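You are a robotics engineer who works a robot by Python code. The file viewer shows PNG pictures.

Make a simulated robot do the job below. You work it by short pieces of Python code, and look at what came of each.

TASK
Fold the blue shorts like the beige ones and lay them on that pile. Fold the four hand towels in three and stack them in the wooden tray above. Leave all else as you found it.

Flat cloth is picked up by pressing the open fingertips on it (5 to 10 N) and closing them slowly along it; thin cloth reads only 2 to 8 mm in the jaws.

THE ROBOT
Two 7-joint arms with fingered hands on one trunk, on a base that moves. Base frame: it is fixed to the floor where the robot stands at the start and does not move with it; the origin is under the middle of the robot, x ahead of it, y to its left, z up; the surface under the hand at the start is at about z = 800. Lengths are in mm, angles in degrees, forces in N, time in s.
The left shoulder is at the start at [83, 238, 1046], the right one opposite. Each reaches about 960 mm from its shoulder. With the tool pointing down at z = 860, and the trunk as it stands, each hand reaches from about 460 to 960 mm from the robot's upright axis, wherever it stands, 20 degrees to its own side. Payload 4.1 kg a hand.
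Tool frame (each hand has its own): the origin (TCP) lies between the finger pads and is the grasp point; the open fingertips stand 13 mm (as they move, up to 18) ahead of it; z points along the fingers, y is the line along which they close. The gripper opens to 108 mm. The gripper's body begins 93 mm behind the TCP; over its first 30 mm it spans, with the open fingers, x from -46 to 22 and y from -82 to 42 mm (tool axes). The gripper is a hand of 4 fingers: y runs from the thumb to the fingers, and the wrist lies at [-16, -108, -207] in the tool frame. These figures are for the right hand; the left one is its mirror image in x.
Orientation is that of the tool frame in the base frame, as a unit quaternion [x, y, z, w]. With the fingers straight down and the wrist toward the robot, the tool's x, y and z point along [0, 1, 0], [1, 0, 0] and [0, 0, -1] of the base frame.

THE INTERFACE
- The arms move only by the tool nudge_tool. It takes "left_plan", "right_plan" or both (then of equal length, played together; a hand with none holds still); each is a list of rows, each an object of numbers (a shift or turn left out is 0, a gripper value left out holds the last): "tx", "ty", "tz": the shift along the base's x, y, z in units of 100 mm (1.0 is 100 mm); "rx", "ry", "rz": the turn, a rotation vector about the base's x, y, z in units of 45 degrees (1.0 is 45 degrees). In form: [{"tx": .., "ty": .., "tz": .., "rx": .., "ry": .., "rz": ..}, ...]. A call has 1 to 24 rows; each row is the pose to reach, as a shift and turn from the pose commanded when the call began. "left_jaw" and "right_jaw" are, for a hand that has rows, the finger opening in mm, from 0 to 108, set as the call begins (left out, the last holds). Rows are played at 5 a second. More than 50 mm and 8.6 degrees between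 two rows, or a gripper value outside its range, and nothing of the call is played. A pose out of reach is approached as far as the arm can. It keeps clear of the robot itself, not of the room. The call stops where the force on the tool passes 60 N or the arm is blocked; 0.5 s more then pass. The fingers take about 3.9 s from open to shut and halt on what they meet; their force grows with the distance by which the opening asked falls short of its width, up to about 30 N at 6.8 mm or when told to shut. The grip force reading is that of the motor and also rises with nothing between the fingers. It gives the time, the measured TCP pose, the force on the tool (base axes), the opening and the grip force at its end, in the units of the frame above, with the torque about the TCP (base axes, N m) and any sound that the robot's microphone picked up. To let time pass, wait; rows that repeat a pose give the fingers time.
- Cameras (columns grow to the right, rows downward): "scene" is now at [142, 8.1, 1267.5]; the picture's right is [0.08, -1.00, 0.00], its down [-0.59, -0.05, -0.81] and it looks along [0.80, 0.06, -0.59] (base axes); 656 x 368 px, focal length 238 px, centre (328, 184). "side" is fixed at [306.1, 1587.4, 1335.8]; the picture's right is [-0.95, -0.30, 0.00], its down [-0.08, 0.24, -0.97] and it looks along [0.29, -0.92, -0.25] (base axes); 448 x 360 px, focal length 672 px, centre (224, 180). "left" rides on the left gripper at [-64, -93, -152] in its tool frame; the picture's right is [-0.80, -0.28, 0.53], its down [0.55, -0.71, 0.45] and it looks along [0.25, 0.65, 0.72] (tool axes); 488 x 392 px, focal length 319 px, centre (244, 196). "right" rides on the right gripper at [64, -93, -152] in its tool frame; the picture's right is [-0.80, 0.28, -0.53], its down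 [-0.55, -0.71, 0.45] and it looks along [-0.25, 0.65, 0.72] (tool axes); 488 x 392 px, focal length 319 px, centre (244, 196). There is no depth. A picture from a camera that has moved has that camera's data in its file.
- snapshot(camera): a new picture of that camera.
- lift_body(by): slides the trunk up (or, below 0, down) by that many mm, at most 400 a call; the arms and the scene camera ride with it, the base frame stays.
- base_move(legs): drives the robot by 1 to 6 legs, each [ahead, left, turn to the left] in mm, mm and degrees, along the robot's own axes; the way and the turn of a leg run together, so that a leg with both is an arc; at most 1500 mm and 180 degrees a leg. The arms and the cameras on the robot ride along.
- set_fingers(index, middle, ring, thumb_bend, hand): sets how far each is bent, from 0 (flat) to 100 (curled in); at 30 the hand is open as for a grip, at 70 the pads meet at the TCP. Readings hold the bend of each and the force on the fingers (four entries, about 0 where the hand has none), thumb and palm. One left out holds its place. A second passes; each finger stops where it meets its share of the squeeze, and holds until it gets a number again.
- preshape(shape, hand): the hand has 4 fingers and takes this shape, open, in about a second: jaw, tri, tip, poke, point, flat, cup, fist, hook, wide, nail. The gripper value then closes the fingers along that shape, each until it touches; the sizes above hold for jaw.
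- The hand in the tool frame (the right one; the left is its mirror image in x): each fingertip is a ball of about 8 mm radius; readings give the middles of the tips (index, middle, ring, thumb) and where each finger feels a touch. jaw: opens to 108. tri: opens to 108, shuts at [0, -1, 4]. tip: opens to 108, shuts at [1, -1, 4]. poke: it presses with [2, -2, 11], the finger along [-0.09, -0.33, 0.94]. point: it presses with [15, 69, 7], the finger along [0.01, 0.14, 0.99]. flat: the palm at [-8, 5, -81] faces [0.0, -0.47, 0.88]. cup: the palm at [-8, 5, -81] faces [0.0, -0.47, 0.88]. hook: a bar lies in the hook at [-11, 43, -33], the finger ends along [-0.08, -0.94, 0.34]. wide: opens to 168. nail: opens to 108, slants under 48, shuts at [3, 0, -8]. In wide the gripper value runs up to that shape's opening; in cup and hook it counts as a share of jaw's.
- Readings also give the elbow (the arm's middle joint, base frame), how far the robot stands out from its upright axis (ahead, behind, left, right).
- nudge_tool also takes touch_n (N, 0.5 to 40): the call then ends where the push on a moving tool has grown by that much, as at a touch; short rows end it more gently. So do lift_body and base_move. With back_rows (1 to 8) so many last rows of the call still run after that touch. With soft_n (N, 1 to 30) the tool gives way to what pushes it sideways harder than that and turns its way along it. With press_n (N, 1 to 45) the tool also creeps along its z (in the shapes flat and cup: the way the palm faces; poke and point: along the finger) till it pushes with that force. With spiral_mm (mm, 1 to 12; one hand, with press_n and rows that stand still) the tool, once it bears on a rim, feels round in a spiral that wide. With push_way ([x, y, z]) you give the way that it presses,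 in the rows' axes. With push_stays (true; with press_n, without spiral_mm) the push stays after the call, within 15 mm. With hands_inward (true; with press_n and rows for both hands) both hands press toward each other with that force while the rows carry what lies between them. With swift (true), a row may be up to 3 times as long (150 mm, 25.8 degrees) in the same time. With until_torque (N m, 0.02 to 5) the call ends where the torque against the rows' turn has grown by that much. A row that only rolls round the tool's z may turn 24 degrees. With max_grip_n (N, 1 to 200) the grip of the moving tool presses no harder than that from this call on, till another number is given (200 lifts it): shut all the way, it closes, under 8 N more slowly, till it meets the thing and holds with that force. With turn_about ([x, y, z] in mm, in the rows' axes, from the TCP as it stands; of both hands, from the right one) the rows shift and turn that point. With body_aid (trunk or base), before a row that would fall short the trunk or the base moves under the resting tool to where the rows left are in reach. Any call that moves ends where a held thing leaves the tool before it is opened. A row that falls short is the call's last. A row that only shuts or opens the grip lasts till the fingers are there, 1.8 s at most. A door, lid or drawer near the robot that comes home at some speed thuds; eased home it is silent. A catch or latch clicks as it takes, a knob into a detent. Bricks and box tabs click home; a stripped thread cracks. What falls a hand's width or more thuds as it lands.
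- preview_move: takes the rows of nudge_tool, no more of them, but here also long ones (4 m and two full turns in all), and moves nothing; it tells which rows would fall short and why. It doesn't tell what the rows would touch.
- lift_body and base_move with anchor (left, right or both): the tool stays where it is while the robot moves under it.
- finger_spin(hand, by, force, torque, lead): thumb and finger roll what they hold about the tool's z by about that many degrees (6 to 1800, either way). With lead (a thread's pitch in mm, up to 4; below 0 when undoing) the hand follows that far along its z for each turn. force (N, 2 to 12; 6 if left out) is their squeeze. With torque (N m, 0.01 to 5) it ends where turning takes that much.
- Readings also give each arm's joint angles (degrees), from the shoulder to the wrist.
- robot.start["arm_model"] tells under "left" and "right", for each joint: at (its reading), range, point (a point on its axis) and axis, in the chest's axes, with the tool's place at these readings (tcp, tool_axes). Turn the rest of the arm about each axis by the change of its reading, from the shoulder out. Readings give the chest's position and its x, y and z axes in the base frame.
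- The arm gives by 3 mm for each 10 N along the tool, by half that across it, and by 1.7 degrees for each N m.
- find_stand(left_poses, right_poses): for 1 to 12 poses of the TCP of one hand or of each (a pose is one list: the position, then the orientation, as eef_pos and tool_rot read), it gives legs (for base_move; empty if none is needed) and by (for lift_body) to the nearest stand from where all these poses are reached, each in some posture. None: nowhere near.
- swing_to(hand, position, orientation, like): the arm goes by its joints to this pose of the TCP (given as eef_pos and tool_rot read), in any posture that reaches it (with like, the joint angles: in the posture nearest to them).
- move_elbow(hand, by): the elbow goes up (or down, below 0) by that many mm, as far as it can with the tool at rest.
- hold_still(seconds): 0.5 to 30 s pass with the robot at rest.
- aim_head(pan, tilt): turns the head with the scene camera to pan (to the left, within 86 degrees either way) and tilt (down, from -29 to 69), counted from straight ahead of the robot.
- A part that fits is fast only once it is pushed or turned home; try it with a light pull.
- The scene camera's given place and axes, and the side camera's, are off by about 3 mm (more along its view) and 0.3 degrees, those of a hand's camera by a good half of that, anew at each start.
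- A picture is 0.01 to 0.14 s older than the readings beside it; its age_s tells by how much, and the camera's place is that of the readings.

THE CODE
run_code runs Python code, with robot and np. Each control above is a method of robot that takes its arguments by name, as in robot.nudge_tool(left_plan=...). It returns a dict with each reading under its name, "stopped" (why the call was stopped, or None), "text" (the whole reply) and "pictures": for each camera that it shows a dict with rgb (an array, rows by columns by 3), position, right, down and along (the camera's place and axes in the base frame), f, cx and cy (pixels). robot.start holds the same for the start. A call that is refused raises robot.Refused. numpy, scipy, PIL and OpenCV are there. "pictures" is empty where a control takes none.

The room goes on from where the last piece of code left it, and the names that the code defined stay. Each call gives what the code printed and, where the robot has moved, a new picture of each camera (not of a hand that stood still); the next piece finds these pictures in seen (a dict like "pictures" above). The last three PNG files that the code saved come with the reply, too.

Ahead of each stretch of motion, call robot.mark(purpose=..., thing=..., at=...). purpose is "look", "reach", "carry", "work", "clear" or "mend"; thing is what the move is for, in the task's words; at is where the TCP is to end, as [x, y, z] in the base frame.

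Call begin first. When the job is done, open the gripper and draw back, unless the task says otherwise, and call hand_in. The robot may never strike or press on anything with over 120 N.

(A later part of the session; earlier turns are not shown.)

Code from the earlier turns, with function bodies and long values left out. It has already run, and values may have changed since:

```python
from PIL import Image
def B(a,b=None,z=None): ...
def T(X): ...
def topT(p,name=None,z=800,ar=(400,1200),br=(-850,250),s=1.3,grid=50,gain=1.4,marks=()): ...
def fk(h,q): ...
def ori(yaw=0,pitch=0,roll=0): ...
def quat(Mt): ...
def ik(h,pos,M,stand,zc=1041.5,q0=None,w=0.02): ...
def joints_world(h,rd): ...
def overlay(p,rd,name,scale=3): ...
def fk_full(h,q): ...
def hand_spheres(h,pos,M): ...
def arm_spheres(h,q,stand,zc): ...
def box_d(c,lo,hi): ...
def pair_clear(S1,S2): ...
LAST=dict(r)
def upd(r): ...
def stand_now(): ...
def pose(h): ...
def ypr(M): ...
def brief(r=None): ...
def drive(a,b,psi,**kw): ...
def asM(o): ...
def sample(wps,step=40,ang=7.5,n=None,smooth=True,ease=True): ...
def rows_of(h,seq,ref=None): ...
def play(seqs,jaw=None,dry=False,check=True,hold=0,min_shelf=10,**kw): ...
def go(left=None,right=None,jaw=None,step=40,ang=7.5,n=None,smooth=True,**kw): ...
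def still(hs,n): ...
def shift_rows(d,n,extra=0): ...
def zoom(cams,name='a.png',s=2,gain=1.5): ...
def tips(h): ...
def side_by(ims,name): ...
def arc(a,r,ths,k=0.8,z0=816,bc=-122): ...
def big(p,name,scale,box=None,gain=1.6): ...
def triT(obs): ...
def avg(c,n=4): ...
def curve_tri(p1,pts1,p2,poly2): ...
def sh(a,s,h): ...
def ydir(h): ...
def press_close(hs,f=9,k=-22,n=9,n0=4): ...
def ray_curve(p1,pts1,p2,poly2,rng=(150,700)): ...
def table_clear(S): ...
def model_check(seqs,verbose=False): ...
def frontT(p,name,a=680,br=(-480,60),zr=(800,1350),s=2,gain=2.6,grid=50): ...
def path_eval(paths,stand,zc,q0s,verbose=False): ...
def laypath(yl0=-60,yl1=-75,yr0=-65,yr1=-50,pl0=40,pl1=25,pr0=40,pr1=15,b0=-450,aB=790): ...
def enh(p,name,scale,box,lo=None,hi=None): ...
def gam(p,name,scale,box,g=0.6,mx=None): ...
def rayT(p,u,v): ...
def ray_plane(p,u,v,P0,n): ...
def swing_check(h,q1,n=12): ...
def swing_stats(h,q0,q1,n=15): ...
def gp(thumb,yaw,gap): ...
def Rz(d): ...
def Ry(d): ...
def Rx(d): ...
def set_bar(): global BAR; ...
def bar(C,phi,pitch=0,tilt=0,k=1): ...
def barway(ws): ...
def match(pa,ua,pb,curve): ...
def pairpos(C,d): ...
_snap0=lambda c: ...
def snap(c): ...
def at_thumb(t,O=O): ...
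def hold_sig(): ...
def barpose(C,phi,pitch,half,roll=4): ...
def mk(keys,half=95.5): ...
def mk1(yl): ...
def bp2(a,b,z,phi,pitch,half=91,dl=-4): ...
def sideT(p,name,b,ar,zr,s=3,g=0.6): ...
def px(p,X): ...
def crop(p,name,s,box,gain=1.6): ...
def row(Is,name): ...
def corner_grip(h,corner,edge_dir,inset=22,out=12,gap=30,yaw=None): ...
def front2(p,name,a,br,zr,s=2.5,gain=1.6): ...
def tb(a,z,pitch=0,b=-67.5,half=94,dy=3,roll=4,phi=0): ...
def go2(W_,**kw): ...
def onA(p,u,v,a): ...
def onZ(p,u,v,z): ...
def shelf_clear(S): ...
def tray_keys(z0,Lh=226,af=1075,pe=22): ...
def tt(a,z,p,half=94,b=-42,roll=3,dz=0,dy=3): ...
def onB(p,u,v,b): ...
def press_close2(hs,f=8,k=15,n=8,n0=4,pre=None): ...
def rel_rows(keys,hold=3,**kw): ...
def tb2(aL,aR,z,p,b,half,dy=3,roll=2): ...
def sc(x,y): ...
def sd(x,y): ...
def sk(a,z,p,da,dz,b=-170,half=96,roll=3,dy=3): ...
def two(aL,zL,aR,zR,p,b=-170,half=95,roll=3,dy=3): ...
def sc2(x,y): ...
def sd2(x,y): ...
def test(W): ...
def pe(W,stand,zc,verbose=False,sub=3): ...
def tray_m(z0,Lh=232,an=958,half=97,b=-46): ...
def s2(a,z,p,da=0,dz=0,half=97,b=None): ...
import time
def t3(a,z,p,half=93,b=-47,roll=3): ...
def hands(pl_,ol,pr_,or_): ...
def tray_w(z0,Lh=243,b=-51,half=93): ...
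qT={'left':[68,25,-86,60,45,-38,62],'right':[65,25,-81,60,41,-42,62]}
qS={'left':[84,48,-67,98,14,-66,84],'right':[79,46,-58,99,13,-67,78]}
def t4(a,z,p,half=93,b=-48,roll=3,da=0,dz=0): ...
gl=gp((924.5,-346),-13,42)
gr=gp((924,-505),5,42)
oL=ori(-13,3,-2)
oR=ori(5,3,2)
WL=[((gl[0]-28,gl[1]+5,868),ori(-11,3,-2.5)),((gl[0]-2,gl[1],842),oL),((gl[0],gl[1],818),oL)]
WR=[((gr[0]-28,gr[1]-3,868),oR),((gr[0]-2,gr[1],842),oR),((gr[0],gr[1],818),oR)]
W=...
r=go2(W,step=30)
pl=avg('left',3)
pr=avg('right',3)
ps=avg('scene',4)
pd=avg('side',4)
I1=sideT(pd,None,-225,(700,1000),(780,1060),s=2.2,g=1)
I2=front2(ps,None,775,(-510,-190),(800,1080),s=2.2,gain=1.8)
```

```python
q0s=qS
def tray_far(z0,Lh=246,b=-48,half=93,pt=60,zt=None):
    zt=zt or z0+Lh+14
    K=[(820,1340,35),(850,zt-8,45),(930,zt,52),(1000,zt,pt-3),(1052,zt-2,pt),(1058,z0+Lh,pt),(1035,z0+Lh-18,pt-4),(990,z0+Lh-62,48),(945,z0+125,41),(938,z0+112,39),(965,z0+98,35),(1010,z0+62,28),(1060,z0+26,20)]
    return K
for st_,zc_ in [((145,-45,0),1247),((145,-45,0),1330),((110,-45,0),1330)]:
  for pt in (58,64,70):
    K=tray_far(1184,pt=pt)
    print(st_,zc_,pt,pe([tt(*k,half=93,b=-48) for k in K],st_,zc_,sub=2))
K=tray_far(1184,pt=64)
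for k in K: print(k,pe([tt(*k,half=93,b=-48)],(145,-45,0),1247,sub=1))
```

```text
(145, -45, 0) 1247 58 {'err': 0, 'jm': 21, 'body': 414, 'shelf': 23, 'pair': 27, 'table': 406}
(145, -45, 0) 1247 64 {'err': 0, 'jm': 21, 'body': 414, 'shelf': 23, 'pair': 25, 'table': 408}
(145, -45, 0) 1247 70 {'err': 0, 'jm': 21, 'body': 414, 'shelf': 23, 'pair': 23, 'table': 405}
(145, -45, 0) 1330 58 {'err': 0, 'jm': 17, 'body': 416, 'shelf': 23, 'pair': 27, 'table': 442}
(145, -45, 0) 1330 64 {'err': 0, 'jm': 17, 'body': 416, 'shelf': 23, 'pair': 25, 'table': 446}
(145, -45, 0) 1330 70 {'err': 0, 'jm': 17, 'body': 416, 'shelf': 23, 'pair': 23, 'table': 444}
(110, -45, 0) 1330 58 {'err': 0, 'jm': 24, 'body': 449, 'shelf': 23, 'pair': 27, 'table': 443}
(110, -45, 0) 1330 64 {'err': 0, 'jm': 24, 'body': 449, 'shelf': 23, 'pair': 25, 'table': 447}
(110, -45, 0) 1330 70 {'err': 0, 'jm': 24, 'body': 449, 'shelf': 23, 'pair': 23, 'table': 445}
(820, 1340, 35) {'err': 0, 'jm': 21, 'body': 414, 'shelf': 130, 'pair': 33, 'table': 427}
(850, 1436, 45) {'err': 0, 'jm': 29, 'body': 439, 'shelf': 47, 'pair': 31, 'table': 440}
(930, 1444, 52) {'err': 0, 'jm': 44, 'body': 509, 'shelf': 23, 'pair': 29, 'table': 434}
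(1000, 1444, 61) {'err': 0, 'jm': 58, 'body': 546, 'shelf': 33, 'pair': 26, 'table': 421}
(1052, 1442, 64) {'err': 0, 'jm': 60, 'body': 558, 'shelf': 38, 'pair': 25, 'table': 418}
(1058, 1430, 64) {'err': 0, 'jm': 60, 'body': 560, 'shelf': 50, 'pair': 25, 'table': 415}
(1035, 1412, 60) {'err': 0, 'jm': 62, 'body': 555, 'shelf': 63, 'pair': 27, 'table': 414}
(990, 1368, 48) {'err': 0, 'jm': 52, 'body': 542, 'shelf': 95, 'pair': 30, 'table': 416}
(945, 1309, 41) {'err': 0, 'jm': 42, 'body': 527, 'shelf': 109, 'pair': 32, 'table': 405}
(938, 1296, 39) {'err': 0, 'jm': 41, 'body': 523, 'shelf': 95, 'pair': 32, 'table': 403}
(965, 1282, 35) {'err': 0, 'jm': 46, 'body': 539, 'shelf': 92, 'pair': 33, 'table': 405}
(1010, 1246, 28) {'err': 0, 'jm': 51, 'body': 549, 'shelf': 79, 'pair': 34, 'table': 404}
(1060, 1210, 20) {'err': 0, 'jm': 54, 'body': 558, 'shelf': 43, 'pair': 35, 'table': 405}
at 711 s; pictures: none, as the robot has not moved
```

```python
robot.mark(purpose='work',thing='orange hand towel',at=B(672,-216,834).tolist())
W=[two(738,968,728,990,0,b=-326,half=93),two(686,924,674,952,-2,b=-313,half=92),two(672,882,648,902,-4,b=-310,half=92),two(672,850,640,858,-5,b=-310,half=92),two(672,833,640,833,-5,b=-310,half=92)]
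r=go2(W,step=24);brief(r);hold_sig()
robot.mark(purpose='clear',thing='orange hand towel',at=B(740,-213,880).tolist())
seq=rel_rows([two(672,843,640,843,-4,b=-310,half=92),two(680,872,654,872,-2,b=-310,half=93),two(735,884,728,884,2,b=-308,half=95,roll=2.5)],hold=4,step=18)
r=play(seq,jaw=46);brief(r)
pl=avg('left',3);pr=avg('right',3);ps=avg('scene',6);pd=avg('side',6)
sideT(pd,'b.png',-190,(560,960),(780,900),s=3.2,g=1)
I1=topT(pl,None,z=802,ar=(630,960),br=(-470,-140),s=2,gain=1.3,grid=20)
I2=topT(pr,None,z=802,ar=(630,960),br=(-470,-140),s=2,gain=1.3,grid=20)
row([I1,I2],'a.png')
topT(ps,'c.png',z=802,ar=(560,960),br=(-470,-140),s=2.2,gain=1.4,grid=20)
```

```text
11 rows {'shelf': 95, 'pair': 35, 'table': 134, 'err': 0} reach ok
stopped: None | t 714.2 {}
left [ 672.4 -218.2  833.1] ypr [-7.9 -4.8 -3.1] F [ 1.2 -0.8  0.1] gap 0.0 grip 30.0 ff [0.0, 0.2, 0.0, 0.1, 0.0, 0.0] q [ 50.  59. -87. 126.  20. -63.  89.]
right [ 639.5 -401.7  833.3] ypr [-1.8 -5.1  3. ] F [-0.2  0.6  1. ] gap 0.0 grip 29.9 ff [0.0, 0.0, 0.0, 0.1, 0.0, 0.1] q [ 51.  33. -85. 122.  20. -91. 104.]
stand [ 143.5 -391.6    0.4] 1248.0
left [15.7 14.6 29.9] right [14.4 15.5 30.3] 
11 rows {'shelf': 171, 'pair': 35, 'table': 134, 'err': 0} reach ok
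stopped: None | t 718.3 {}
left [ 735.2 -212.5  883.7] ypr [-4.   1.7 -2.3] F [ 1.2 -0.7 -0.5] gap 46.8 grip 0.1 ff [0.0, 0.0, 0.0, 0.1, 0.0, 0.0] q [ 55.  60. -84. 123.  21. -65.  91.]
right [ 728.1 -403.3  883.6] ypr [1.6 2.  2.7] F [-0.5  1.4  0.3] gap 46.2 grip 0.0 ff [0.0, 0.0, 0.0, 0.1, 0.0, 0.0] q [ 58.  35. -81. 116.  21. -84.  97.]
stand [ 143.5 -391.6    0.4] 1247.5
at 718 s; pictures: scene, right, left, side, b.png, a.png, c.png
```

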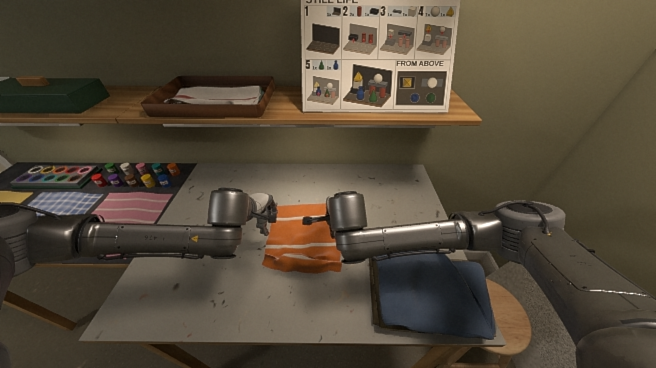

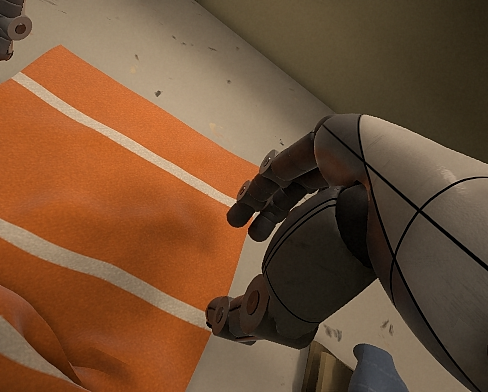

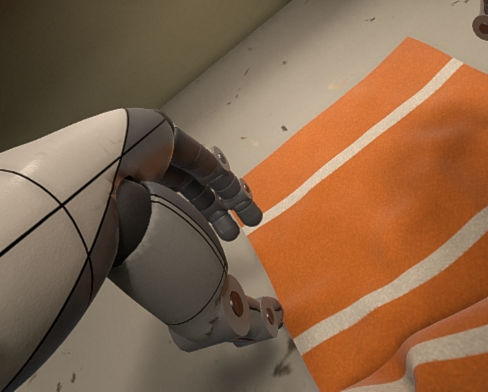

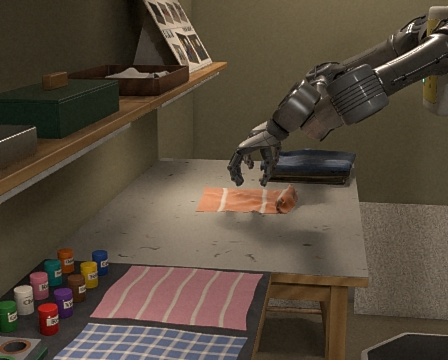

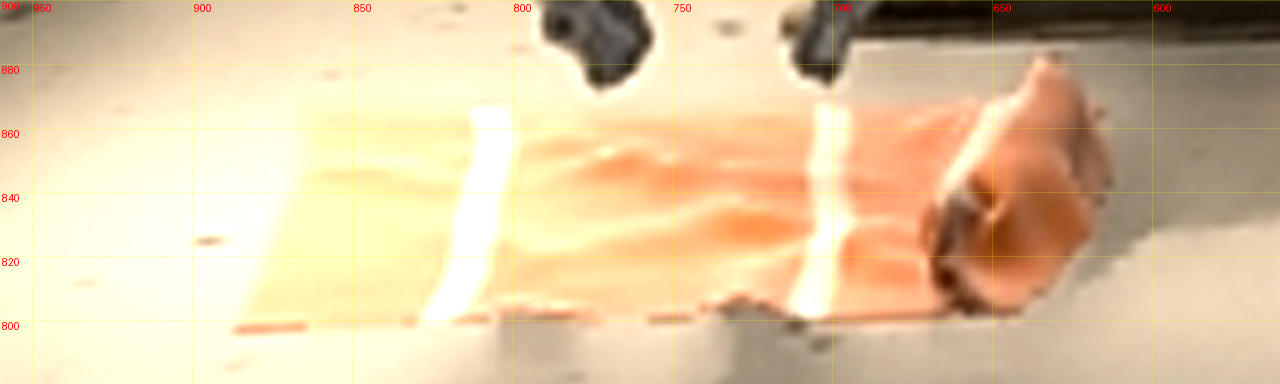

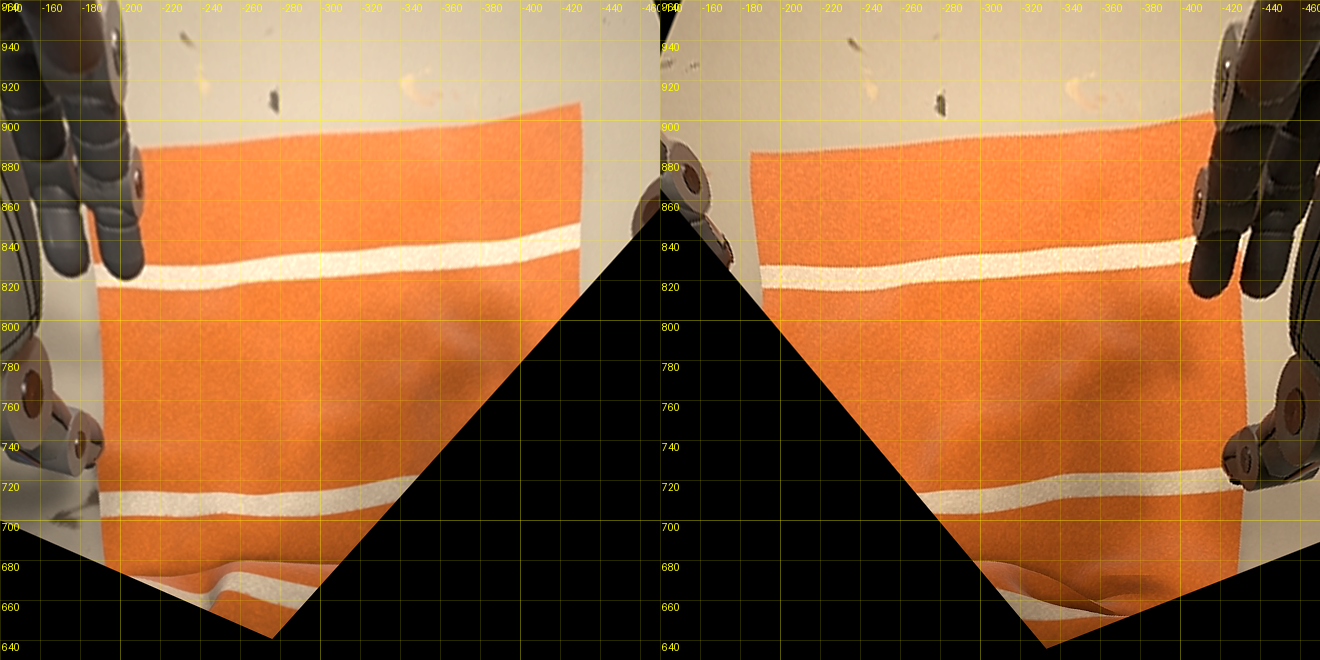

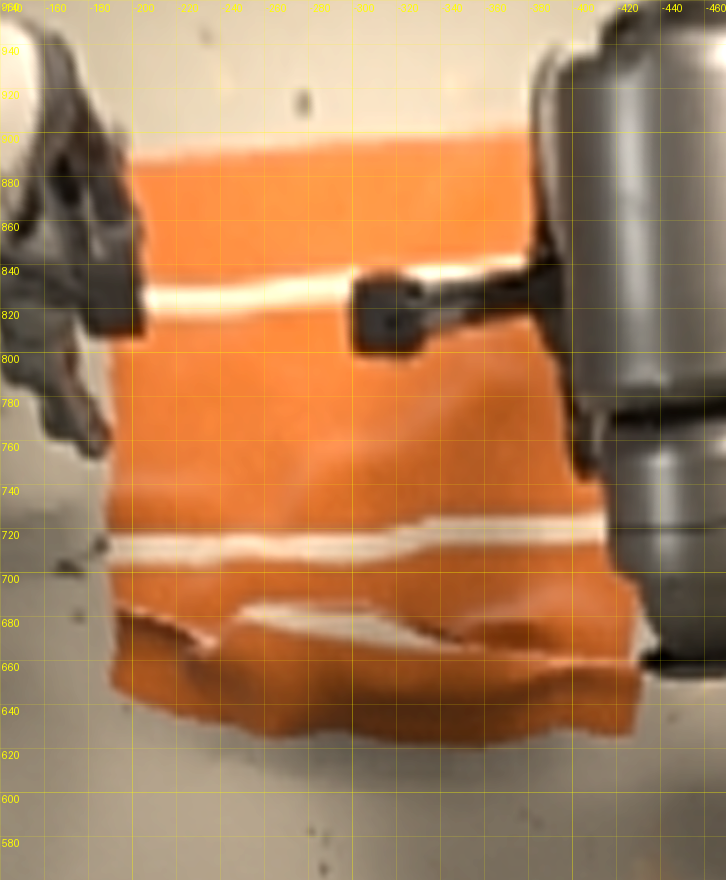

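```python
gl=np.array([777,-218.]);gr=np.array([793.5,-404.]);oL=ori(3,3,-1.5);oR=ori(5.5,3,1.5)
robot.mark(purpose='reach',thing='orange hand towel',at=B(gl[0],gl[1],817).tolist())
WL=[((gl[0]-14,gl[1]+2,868),ori(1,3,-2)),((gl[0]-1,gl[1],840),oL),((gl[0],gl[1],817),oL)]
WR=[((gr[0]-20,gr[1],868),ori(4,3,2)),((gr[0]-1,gr[1],840),oR),((gr[0],gr[1],817),oR)]
r=go(left=WL,right=WR,n=6,jaw=50);brief(r)
robot.mark(purpose='work',thing='orange hand towel',at=B(gl[0]+23,gl[1]+1,814).tolist())
r=press_close2(['left','right'],f=8,k=23,n=10,n0=4,pre={'left':(0,0,-1.5),'right':(0,0,-1.5)})
print(LAST['left_fingertips'],LAST['right_fingertips'])
pl=avg('left',3);pr=avg('right',3)
row([crop(pl,None,3,(150,130,370,380),1.4),crop(pr,None,3,(118,130,338,380),1.4)],'b.png')
```

```text
6 rows {'shelf': 159, 'pair': 21, 'table': 112, 'err': 0} reach ok
stopped: None | t 720.0 {}
left [ 777.  -218.1  816.8] ypr [ 2.7  3.1 -1.3] F [ 2.  -0.  -0.1] gap 49.8 grip 0.1 ff [0.0, 0.1, 0.0, 0.0, 0.0, 0.0] q [ 52.  50. -84. 109.  16. -65.  95.]
right [ 793.2 -404.2  816.5] ypr [5.5 3.1 1.6] F [-0.4  1.4  1. ] gap 49.4 grip 0.0 ff [0.0, 0.1, 0.0, 0.0, 0.0, 0.0] q [ 57.  32. -84.  98.  18. -68.  91.]
stand [ 143.5 -391.6    0.4] 1247.2
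stopped: None | t 721.1 {}
left [ 776.9 -218.4  814.1] ypr [ 2.9  3.  -1.3] F [0.8 0.9 9.7] gap 50.4 grip 0.2 ff [0.1, 0.1, 0.1, 0.1, 2.0, 0.1] q [ 51.  50. -84. 108.  16. -64.  95.]
right [ 793.9 -404.5  815. ] ypr [5.5 2.7 1.7] F [-0.  -0.2  7.9] gap 50.0 grip 0.1 ff [0.0, 0.0, 0.0, 0.0, 0.1, 0.1] q [ 57.  31. -84.  97.  19. -68.  91.]
stand [ 143.5 -391.6    0.4] 1247.2
[array([[ 811., -225.,  813.],
       [ 809., -207.,  812.],
       [ 809., -189.,  815.],
       [ 744., -217.,  810.]]), array([[ 826., -393.,  812.],
       [ 828., -412.,  812.],
       [ 829., -429.,  816.],
       [ 761., -410.,  810.]])]
stopped: None | t 723.8 {}
left [ 801.2 -218.1  815. ] ypr [ 3.   3.4 -1.4] F [-0.5 -1.4  8.4] gap 0.0 grip 21.7 ff [0.1, 0.0, 0.1, 0.0, 0.4, 0.0] q [ 52.  49. -83. 104.  17. -62.  93.]
right [ 817.2 -402.1  814.8] ypr [5.4 3.1 1.7] F [-3.1  1.4  7.3] gap 0.0 grip 30.0 ff [0.0, 0.0, 0.1, 0.1, 0.0, 0.0] q [ 58.  30. -83.  93.  20. -65.  89.]
stand [ 143.5 -391.6    0.4] 1247.2
left [18.6 22.  32.1] right [15.6 17.8 29.6] 
[[-9.3, 0.6, 4.1], [9.0, 4.9, 5.0], [27.9, 0.7, 0.6], [0.3, -15.3, 4.0]] [[7.7, 2.3, 4.3], [-10.8, 2.2, 4.8], [-26.8, -0.5, 1.3], [0.5, -11.5, 4.0]]
at 725 s; pictures: scene, right, left, side, b.png
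```

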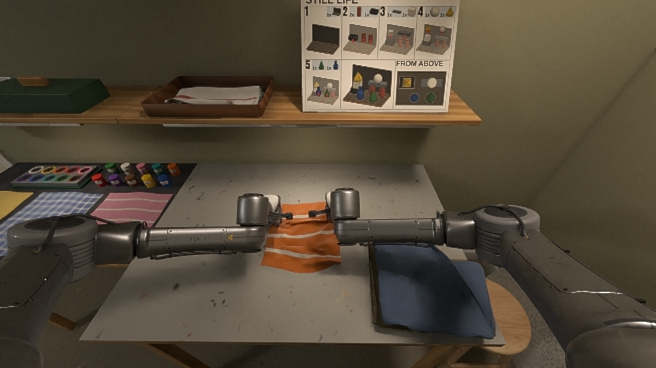

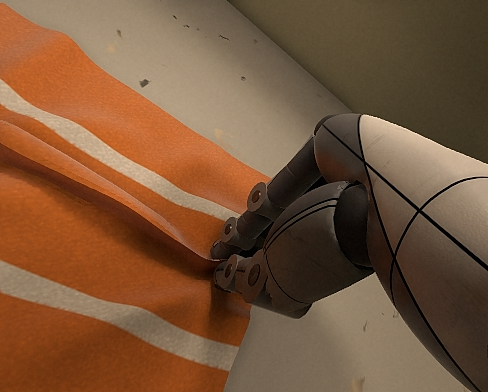

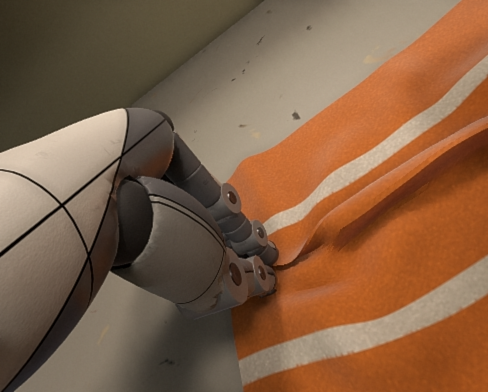

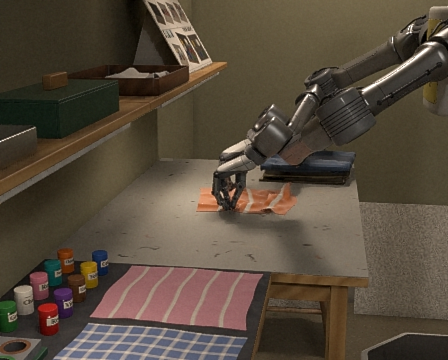

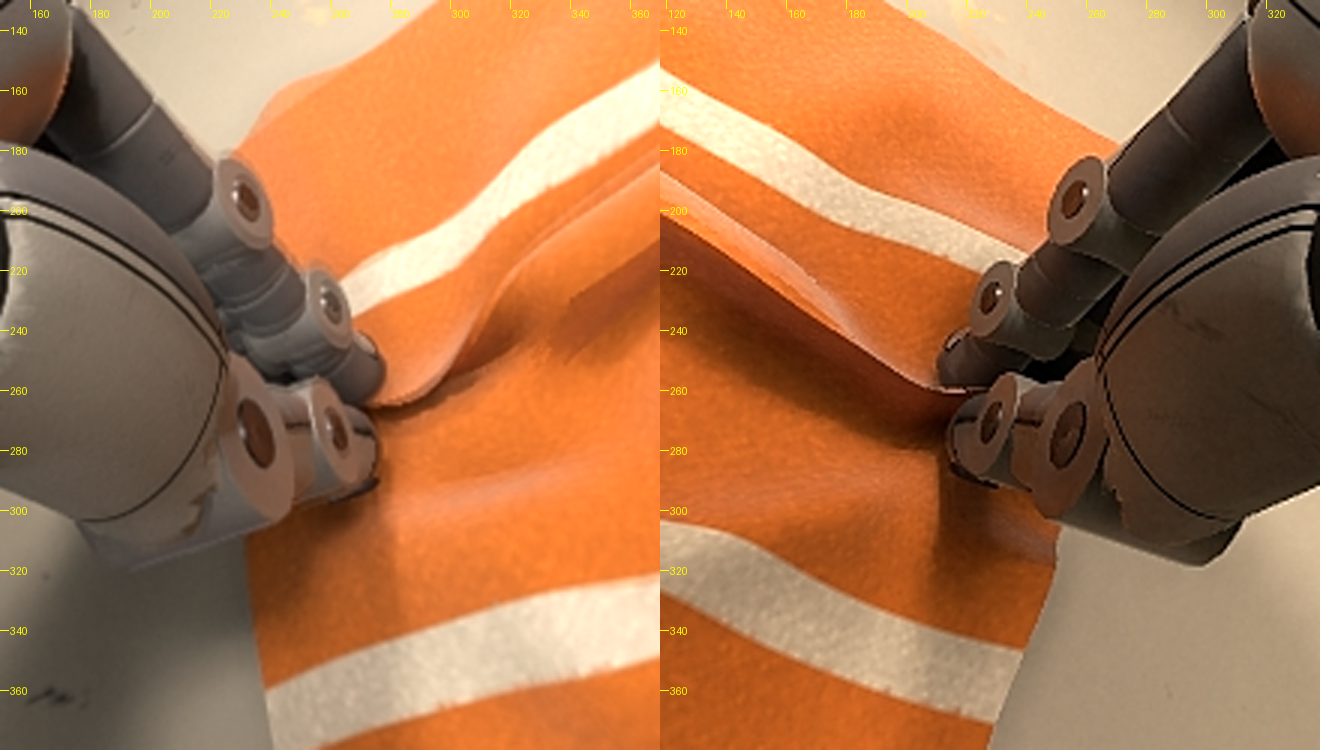

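```python
robot.mark(purpose='carry',thing='orange hand towel',at=B(800,-240,1150).tolist())
hf=92.5
W=[hands((801,-218,838),(2,3,-2),(816,-402,838),(5.5,3,2)),tb(800,910,4,b=-312,half=hf,phi=3,roll=2.5),tb(790,1010,8,b=-320,half=hf,phi=1,roll=3),tb(795,1090,14,b=-328,half=hf,roll=3),tb(802,1150,20,b=-334,half=hf,roll=3)]
r=go2(W,step=34);brief(r);hold_sig()
time.sleep(1.5)
ps=avg('scene',6);pd=avg('side',6)
I1=sideT(pd,None,-215,(700,910),(870,1200),s=2.6,g=.9)
I2=front2(ps,None,804,(-490,-180),(870,1200),s=2.6,gain=1.8)
row([I1,I2],'a.png')
pl=avg('left',3);pr=avg('right',3)
row([Image.fromarray(np.clip(pl['rgb']*1.7,0,255).astype(np.uint8)).resize((683,549)),Image.fromarray(np.clip(pr['rgb']*1.7,0,255).astype(np.uint8)).resize((683,549))],'c.png')
```

```text
10 rows {'shelf': 59, 'pair': 27, 'table': 171, 'err': 0} reach ok
stopped: None | t 727.8 {}
left [ 801.  -240.4 1145. ] ypr [-3.2 19.7 -3.1] F [ 0.5 -0.9  0.1] gap 0.0 grip 29.9 ff [0.1, 0.0, 0.0, 0.0, 0.0, 0.0] q [ 74.  64. -70. 130.  32. -76.  89.]
right [ 802.1 -426.6 1146.8] ypr [ 3.2 20.   2.8] F [ 0.1  0.5 -0.7] gap 0.0 grip 30.4 ff [0.0, 0.0, 0.0, 0.0, 0.0, 0.1] q [ 77.  45. -69. 124.  30. -90.  91.]
stand [ 143.5 -391.6    0.4] 1245.8
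left [15.4 17.8 30.8] right [13.7 13.6 28.8]
at 729 s; pictures: scene, right, left, side, a.png, c.png
```

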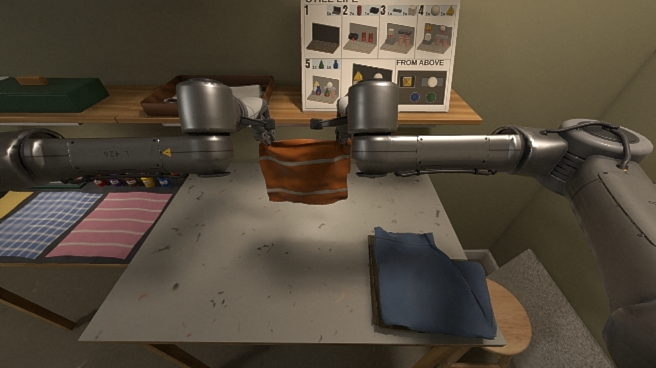

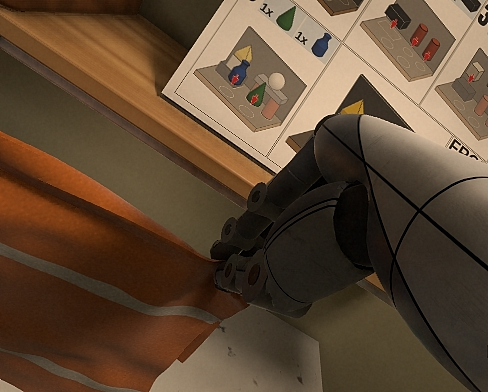

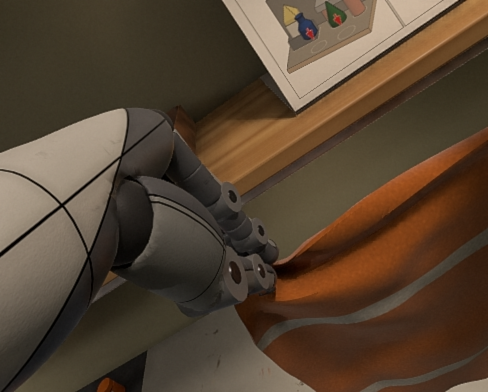

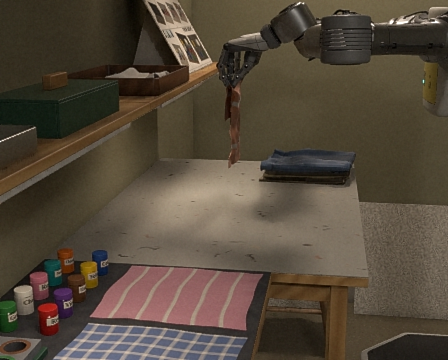

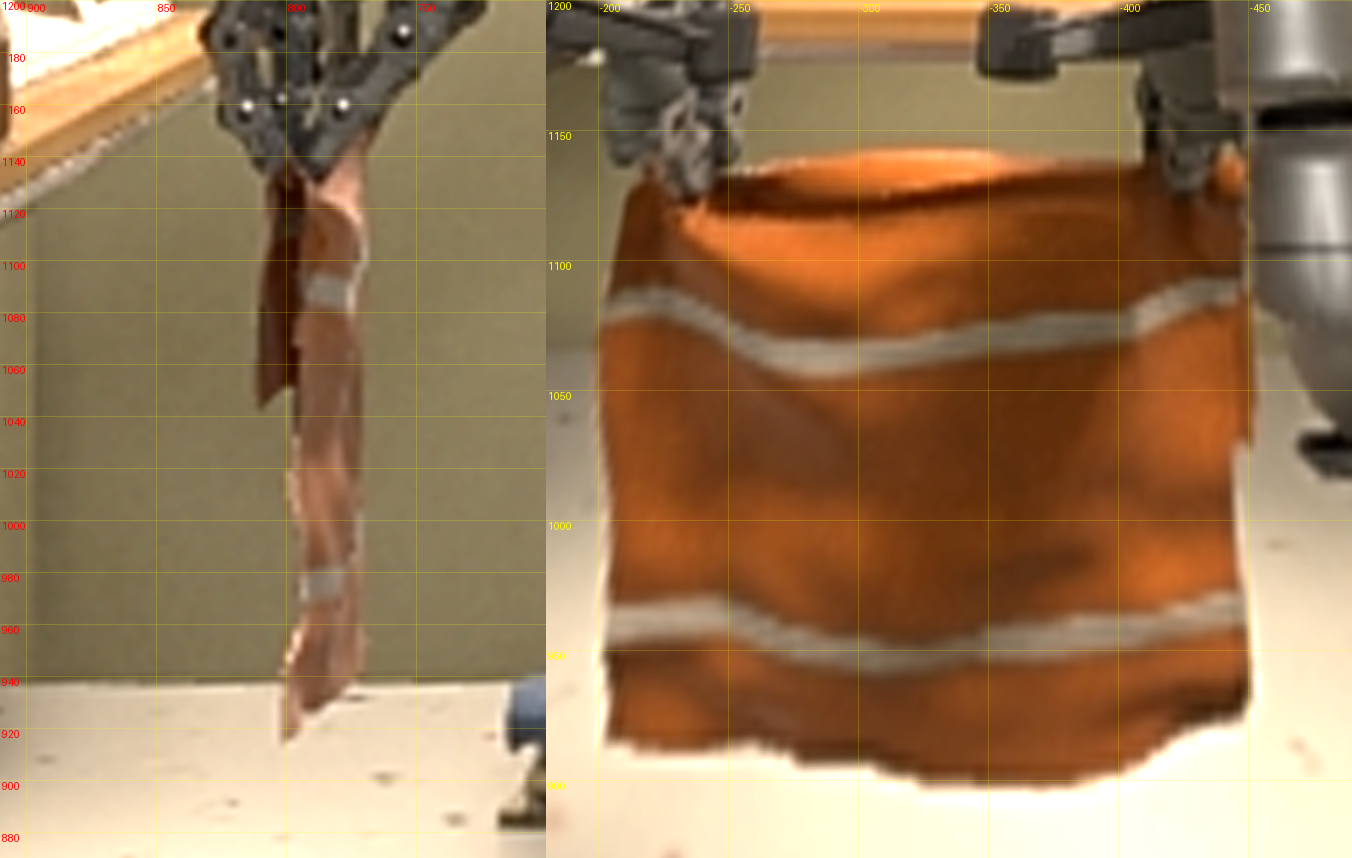

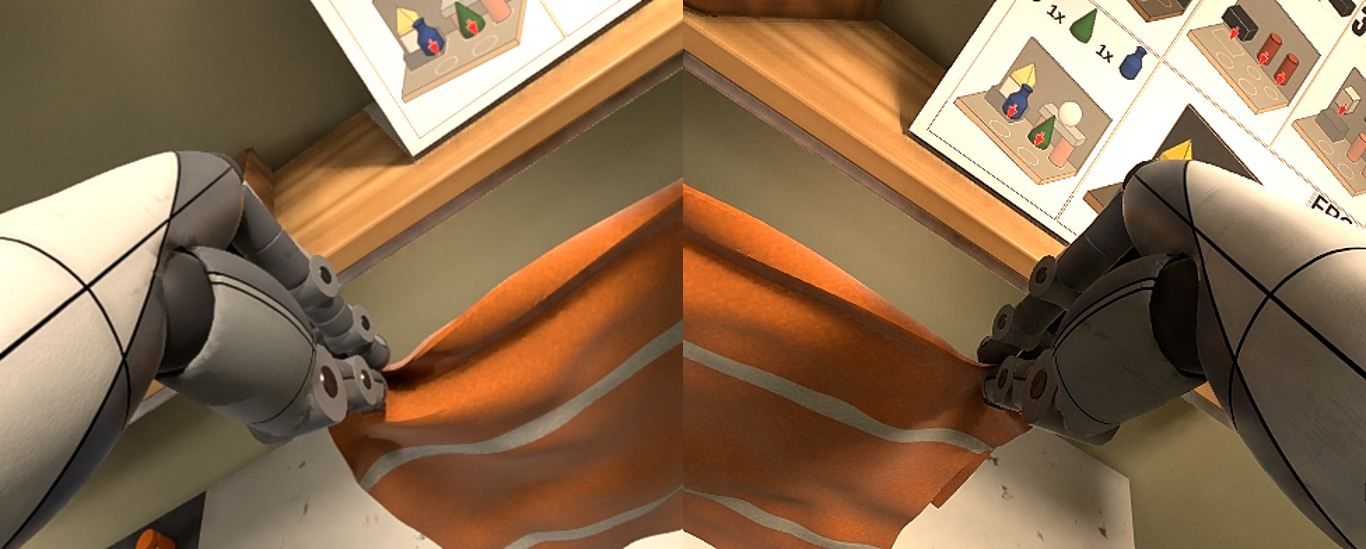

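```python
robot.mark(purpose='carry',thing='orange hand towel',at=B(1055,38,1436).tolist())
r=drive(145,-108,0);brief(r)
bt=-55;hf=92.5
W=[t4(812,1240,28,b=bt,half=hf),t4(824,1340,36,b=bt,half=hf),t4(852,1428,45,b=bt,half=hf),t4(930,1441,53,b=bt,half=hf),t4(1000,1441,58,b=bt,half=hf),t4(1055,1436,60,b=bt,half=hf)]
r=go2(W,step=30,min_shelf=15);brief(r);hold_sig()
time.sleep(1.5)
ps=avg('scene',6);pd=avg('side',6)
I1=sideT(pd,None,72,(880,1140),(1150,1345),s=2.8)
I2=front2(ps,None,1055,(-210,120),(1140,1440),s=2,gain=2.2)
row([I1,I2],'a.png')
```

```text
stopped: None | t 731.5 {}
left [ 804.1   44.  1145.1] ypr [-3.7 19.7 -3.1] F [ 0.5 -0.7  0.1] gap 0.0 grip 29.8 ff [0.0, 0.0, 0.1, 0.0, 0.0, 0.0] q [ 74.  64. -70. 130.  32. -76.  89.]
right [ 804.4 -142.1 1146.8] ypr [ 2.7 20.   2.7] F [-0.6  0.5  1. ] gap 0.0 grip 29.6 ff [0.0, 0.0, 0.0, 0.0, 0.0, 0.0] q [ 77.  45. -69. 124.  30. -90.  91.]
stand [ 145.  -101.8   -0.4] 1245.8
17 rows {'shelf': 26, 'pair': 26, 'table': 405, 'err': 0} reach ok
stopped: None | t 736.6 {}
left [1054.7   37.7 1435.8] ypr [-3.  60.2 -3. ] F [ 1.3 -2.8 -0.1] gap 0.0 grip 30.3 ff [0.0, 0.0, 0.0, 0.0, 0.0, 0.0] q [ 88.  46. -64.  76.   5. -46.  85.]
right [1054.8 -147.  1436.5] ypr [ 3.1 60.1  3.2] F [-0.2  2.2  1.8] gap 0.0 grip 29.9 ff [0.0, 0.0, 0.0, 0.0, 0.0, 0.0] q [ 93.  35. -67.  70.   3. -51.  86.]
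stand [ 145.  -101.9   -0.4] 1246.6
left [14.2 17.  30.9] right [13.7 13.7 28.8]
at 740 s; pictures: scene, right, left, side, a.png
```

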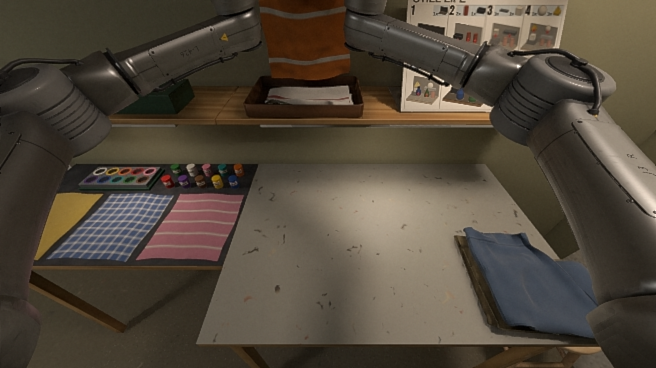

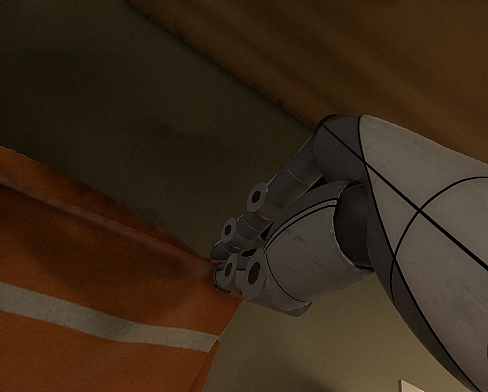

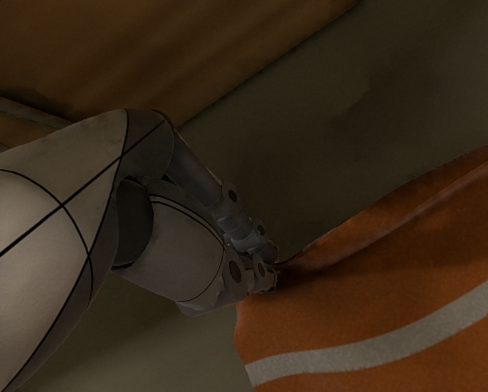

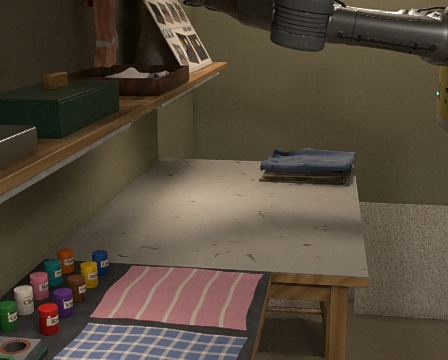

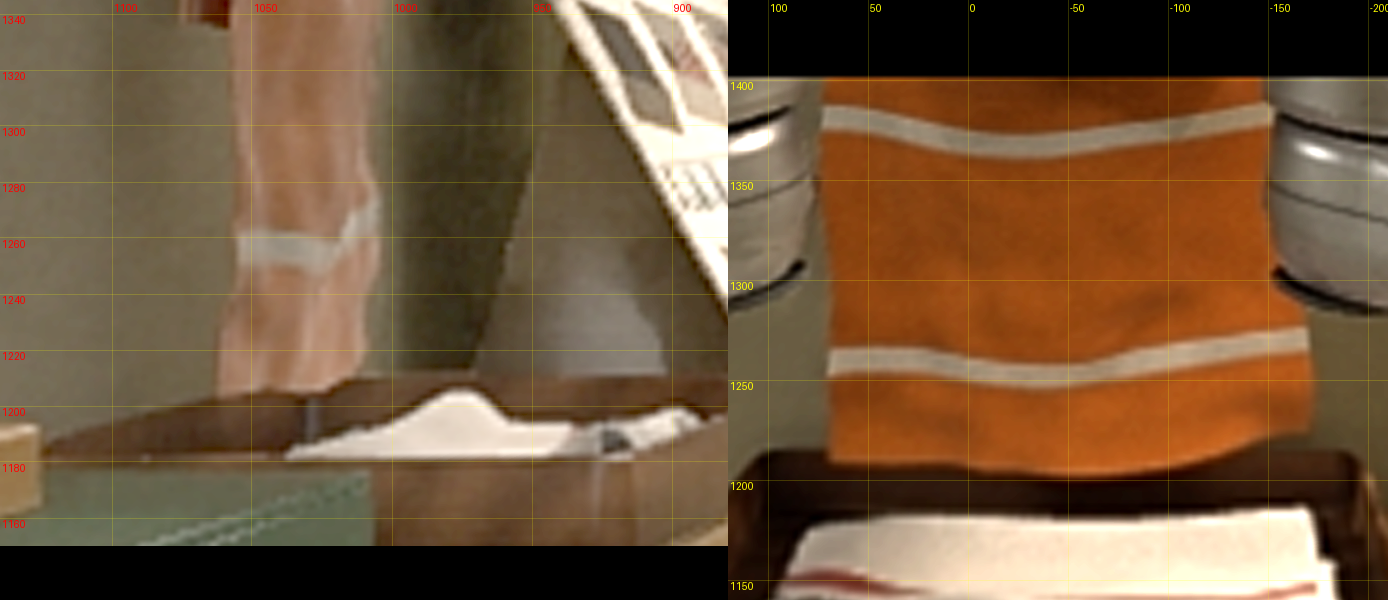

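```python
bt=-53
robot.mark(purpose='work',thing='orange hand towel',at=B(941,40,1296).tolist())
W=[t4(1053,1414,60,b=bt,half=hf,dz=-5),t4(1032,1395,57,b=bt,half=hf,dz=-5),t4(990,1352,49,b=bt,half=hf,dz=-4),t4(950,1309,42,b=bt,half=hf,dz=-3),t4(941,1296,40,b=bt,half=hf,dz=-2)]
r=go2(W,step=20);brief(r);hold_sig()
pd=avg('side',6);ps=avg('scene',6)
sideT(pd,'a.png',72,(880,1140),(1150,1330),s=4)
crop(ps,'b.png',8,(235,30,375,125),2.0)
```

```text
10 rows {'shelf': 64, 'pair': 26, 'table': 421, 'err': 0} reach ok
stopped: None | t 742.8 {}
left [ 941.4   39.1 1297. ] ypr [-2.7 39.7 -3. ] F [ 0.9 -2.2  1.5] gap 0.0 grip 30.7 ff [0.0, 0.1, 0.0, 0.0, 0.0, 0.1] q [ 83.  57. -67. 107.  23. -65.  83.]
right [ 941.2 -145.9 1294.4] ypr [ 3.  40.1  3. ] F [0.4 1.6 2.1] gap 0.0 grip 29.9 ff [0.0, 0.0, 0.0, 0.1, 0.0, 0.0] q [ 85.  43. -66. 101.  19. -73.  83.]
stand [ 145.  -101.9   -0.4] 1244.8
left [14.2 17.  30.9] right [13.7 13.7 28.8]
at 744 s; pictures: scene, right, left, side, a.png, b.png
```

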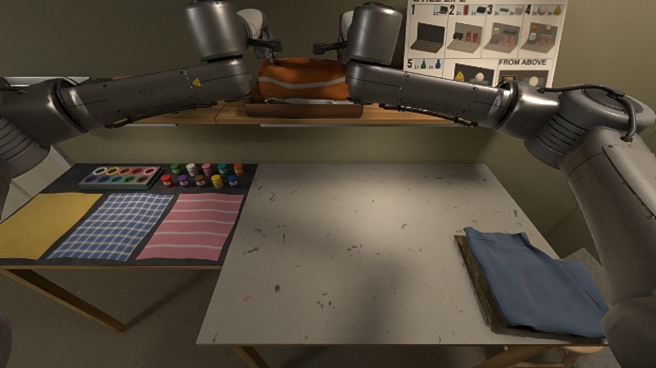

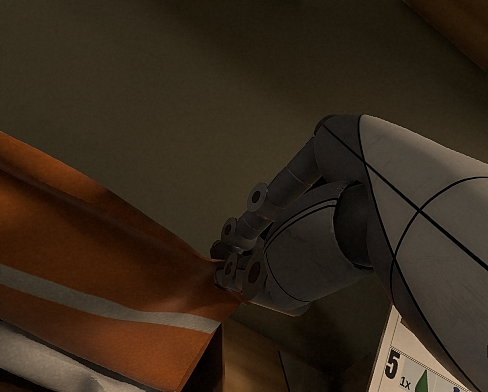

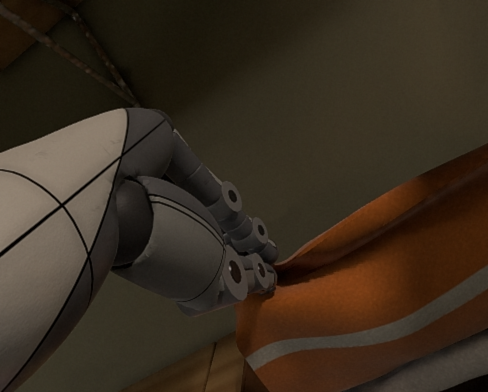

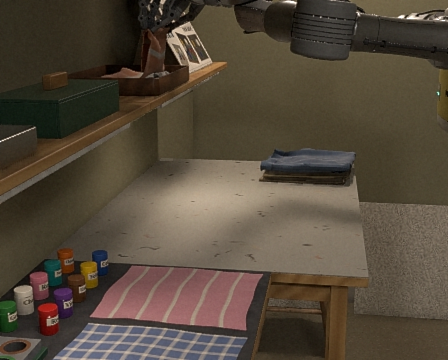

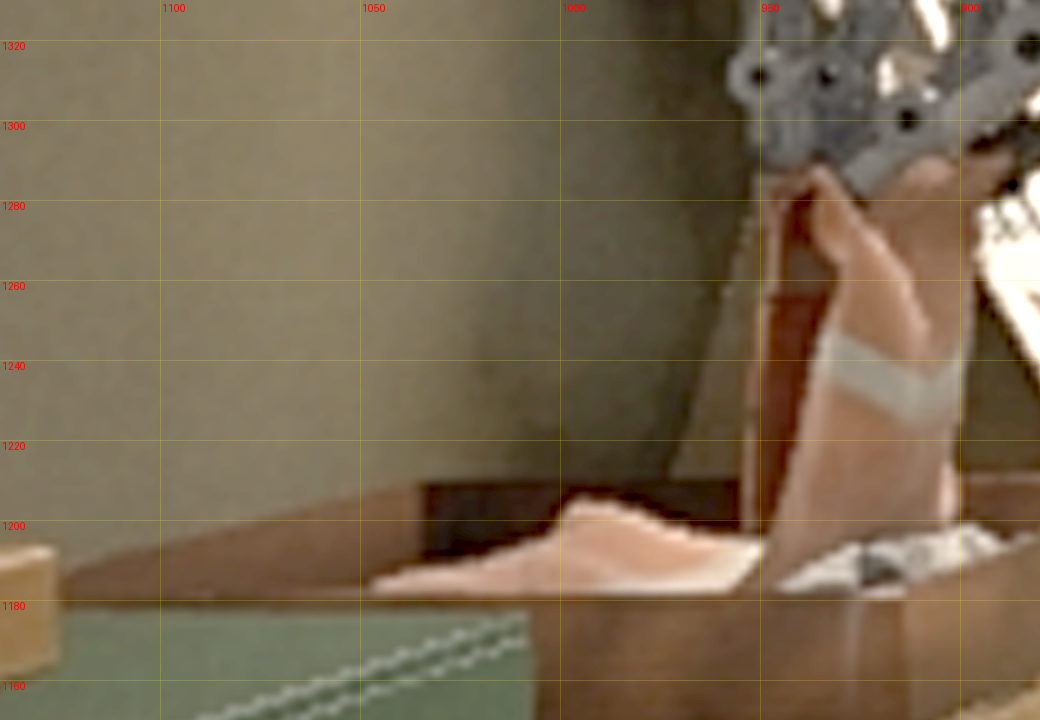

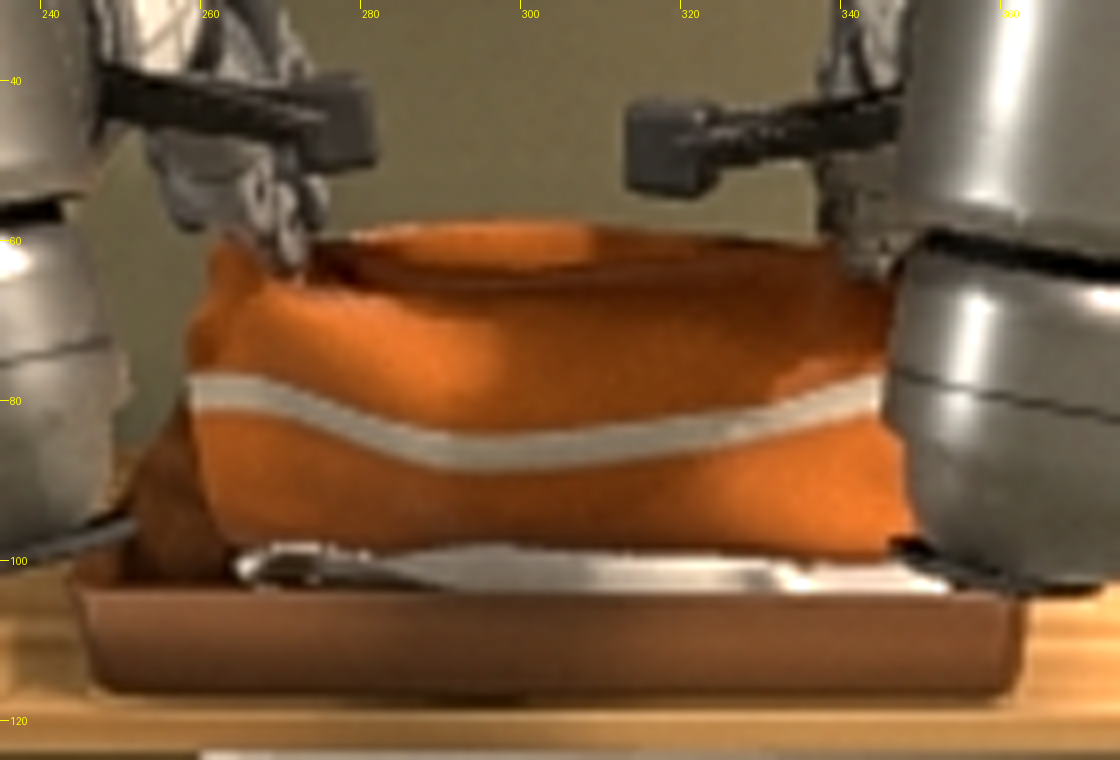

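```python
robot.mark(purpose='work',thing='orange hand towel',at=B(1054,40,1209).tolist())
W=[t4(946,1282,38,b=bt,half=hf),t4(974,1266,34,b=bt,half=hf),t4(1015,1237,28,b=bt,half=93),t4(1054,1209,20,b=bt,half=93,roll=2,dz=3)]
r=go2(W,step=18,min_shelf=10);brief(r);hold_sig()
pl=avg('left',3);pr=avg('right',3);pd=avg('side',6)
I1=topT(pl,None,z=1186,ar=(900,1140),br=(-210,120),s=2,gain=2.0,grid=20)
I2=topT(pr,None,z=1186,ar=(900,1140),br=(-210,120),s=2,gain=2.0,grid=20)
row([I1,I2],'a.png')
sideT(pd,'b.png',72,(880,1140),(1150,1270),s=4)
row([Image.fromarray(np.clip(pl['rgb']*2.0,0,255).astype(np.uint8)).resize((683,549)),Image.fromarray(np.clip(pr['rgb']*2.0,0,255).astype(np.uint8)).resize((683,549))],'c.png')
```

```text
9 rows {'shelf': 40, 'pair': 31, 'table': 415, 'err': 0} reach ok
stopped: None | t 746.7 {}
left [1054.6   40.7 1207.7] ypr [-3.4 20.  -2.3] F [ 0.6 -2.3  0.1] gap 0.0 grip 30.3 ff [0.0, 0.0, 0.1, 0.1, 0.1, 0.0] q [ 88.  43. -73.  72.  50. -53.  60.]
right [1053.9 -145.2 1210.6] ypr [ 3.  19.9  1.8] F [-0.8  2.6  0.5] gap 0.0 grip 30.1 ff [0.0, 0.1, 0.0, 0.0, 0.0, 0.0] q [ 90.  30. -69.  64.  45. -59.  61.]
stand [ 145.  -101.9   -0.4] 1246.4
left [14.2 17.  30.9] right [12.3 14.  29.2]
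at 747 s; pictures: scene, right, left, side, a.png, b.png, c.png
```

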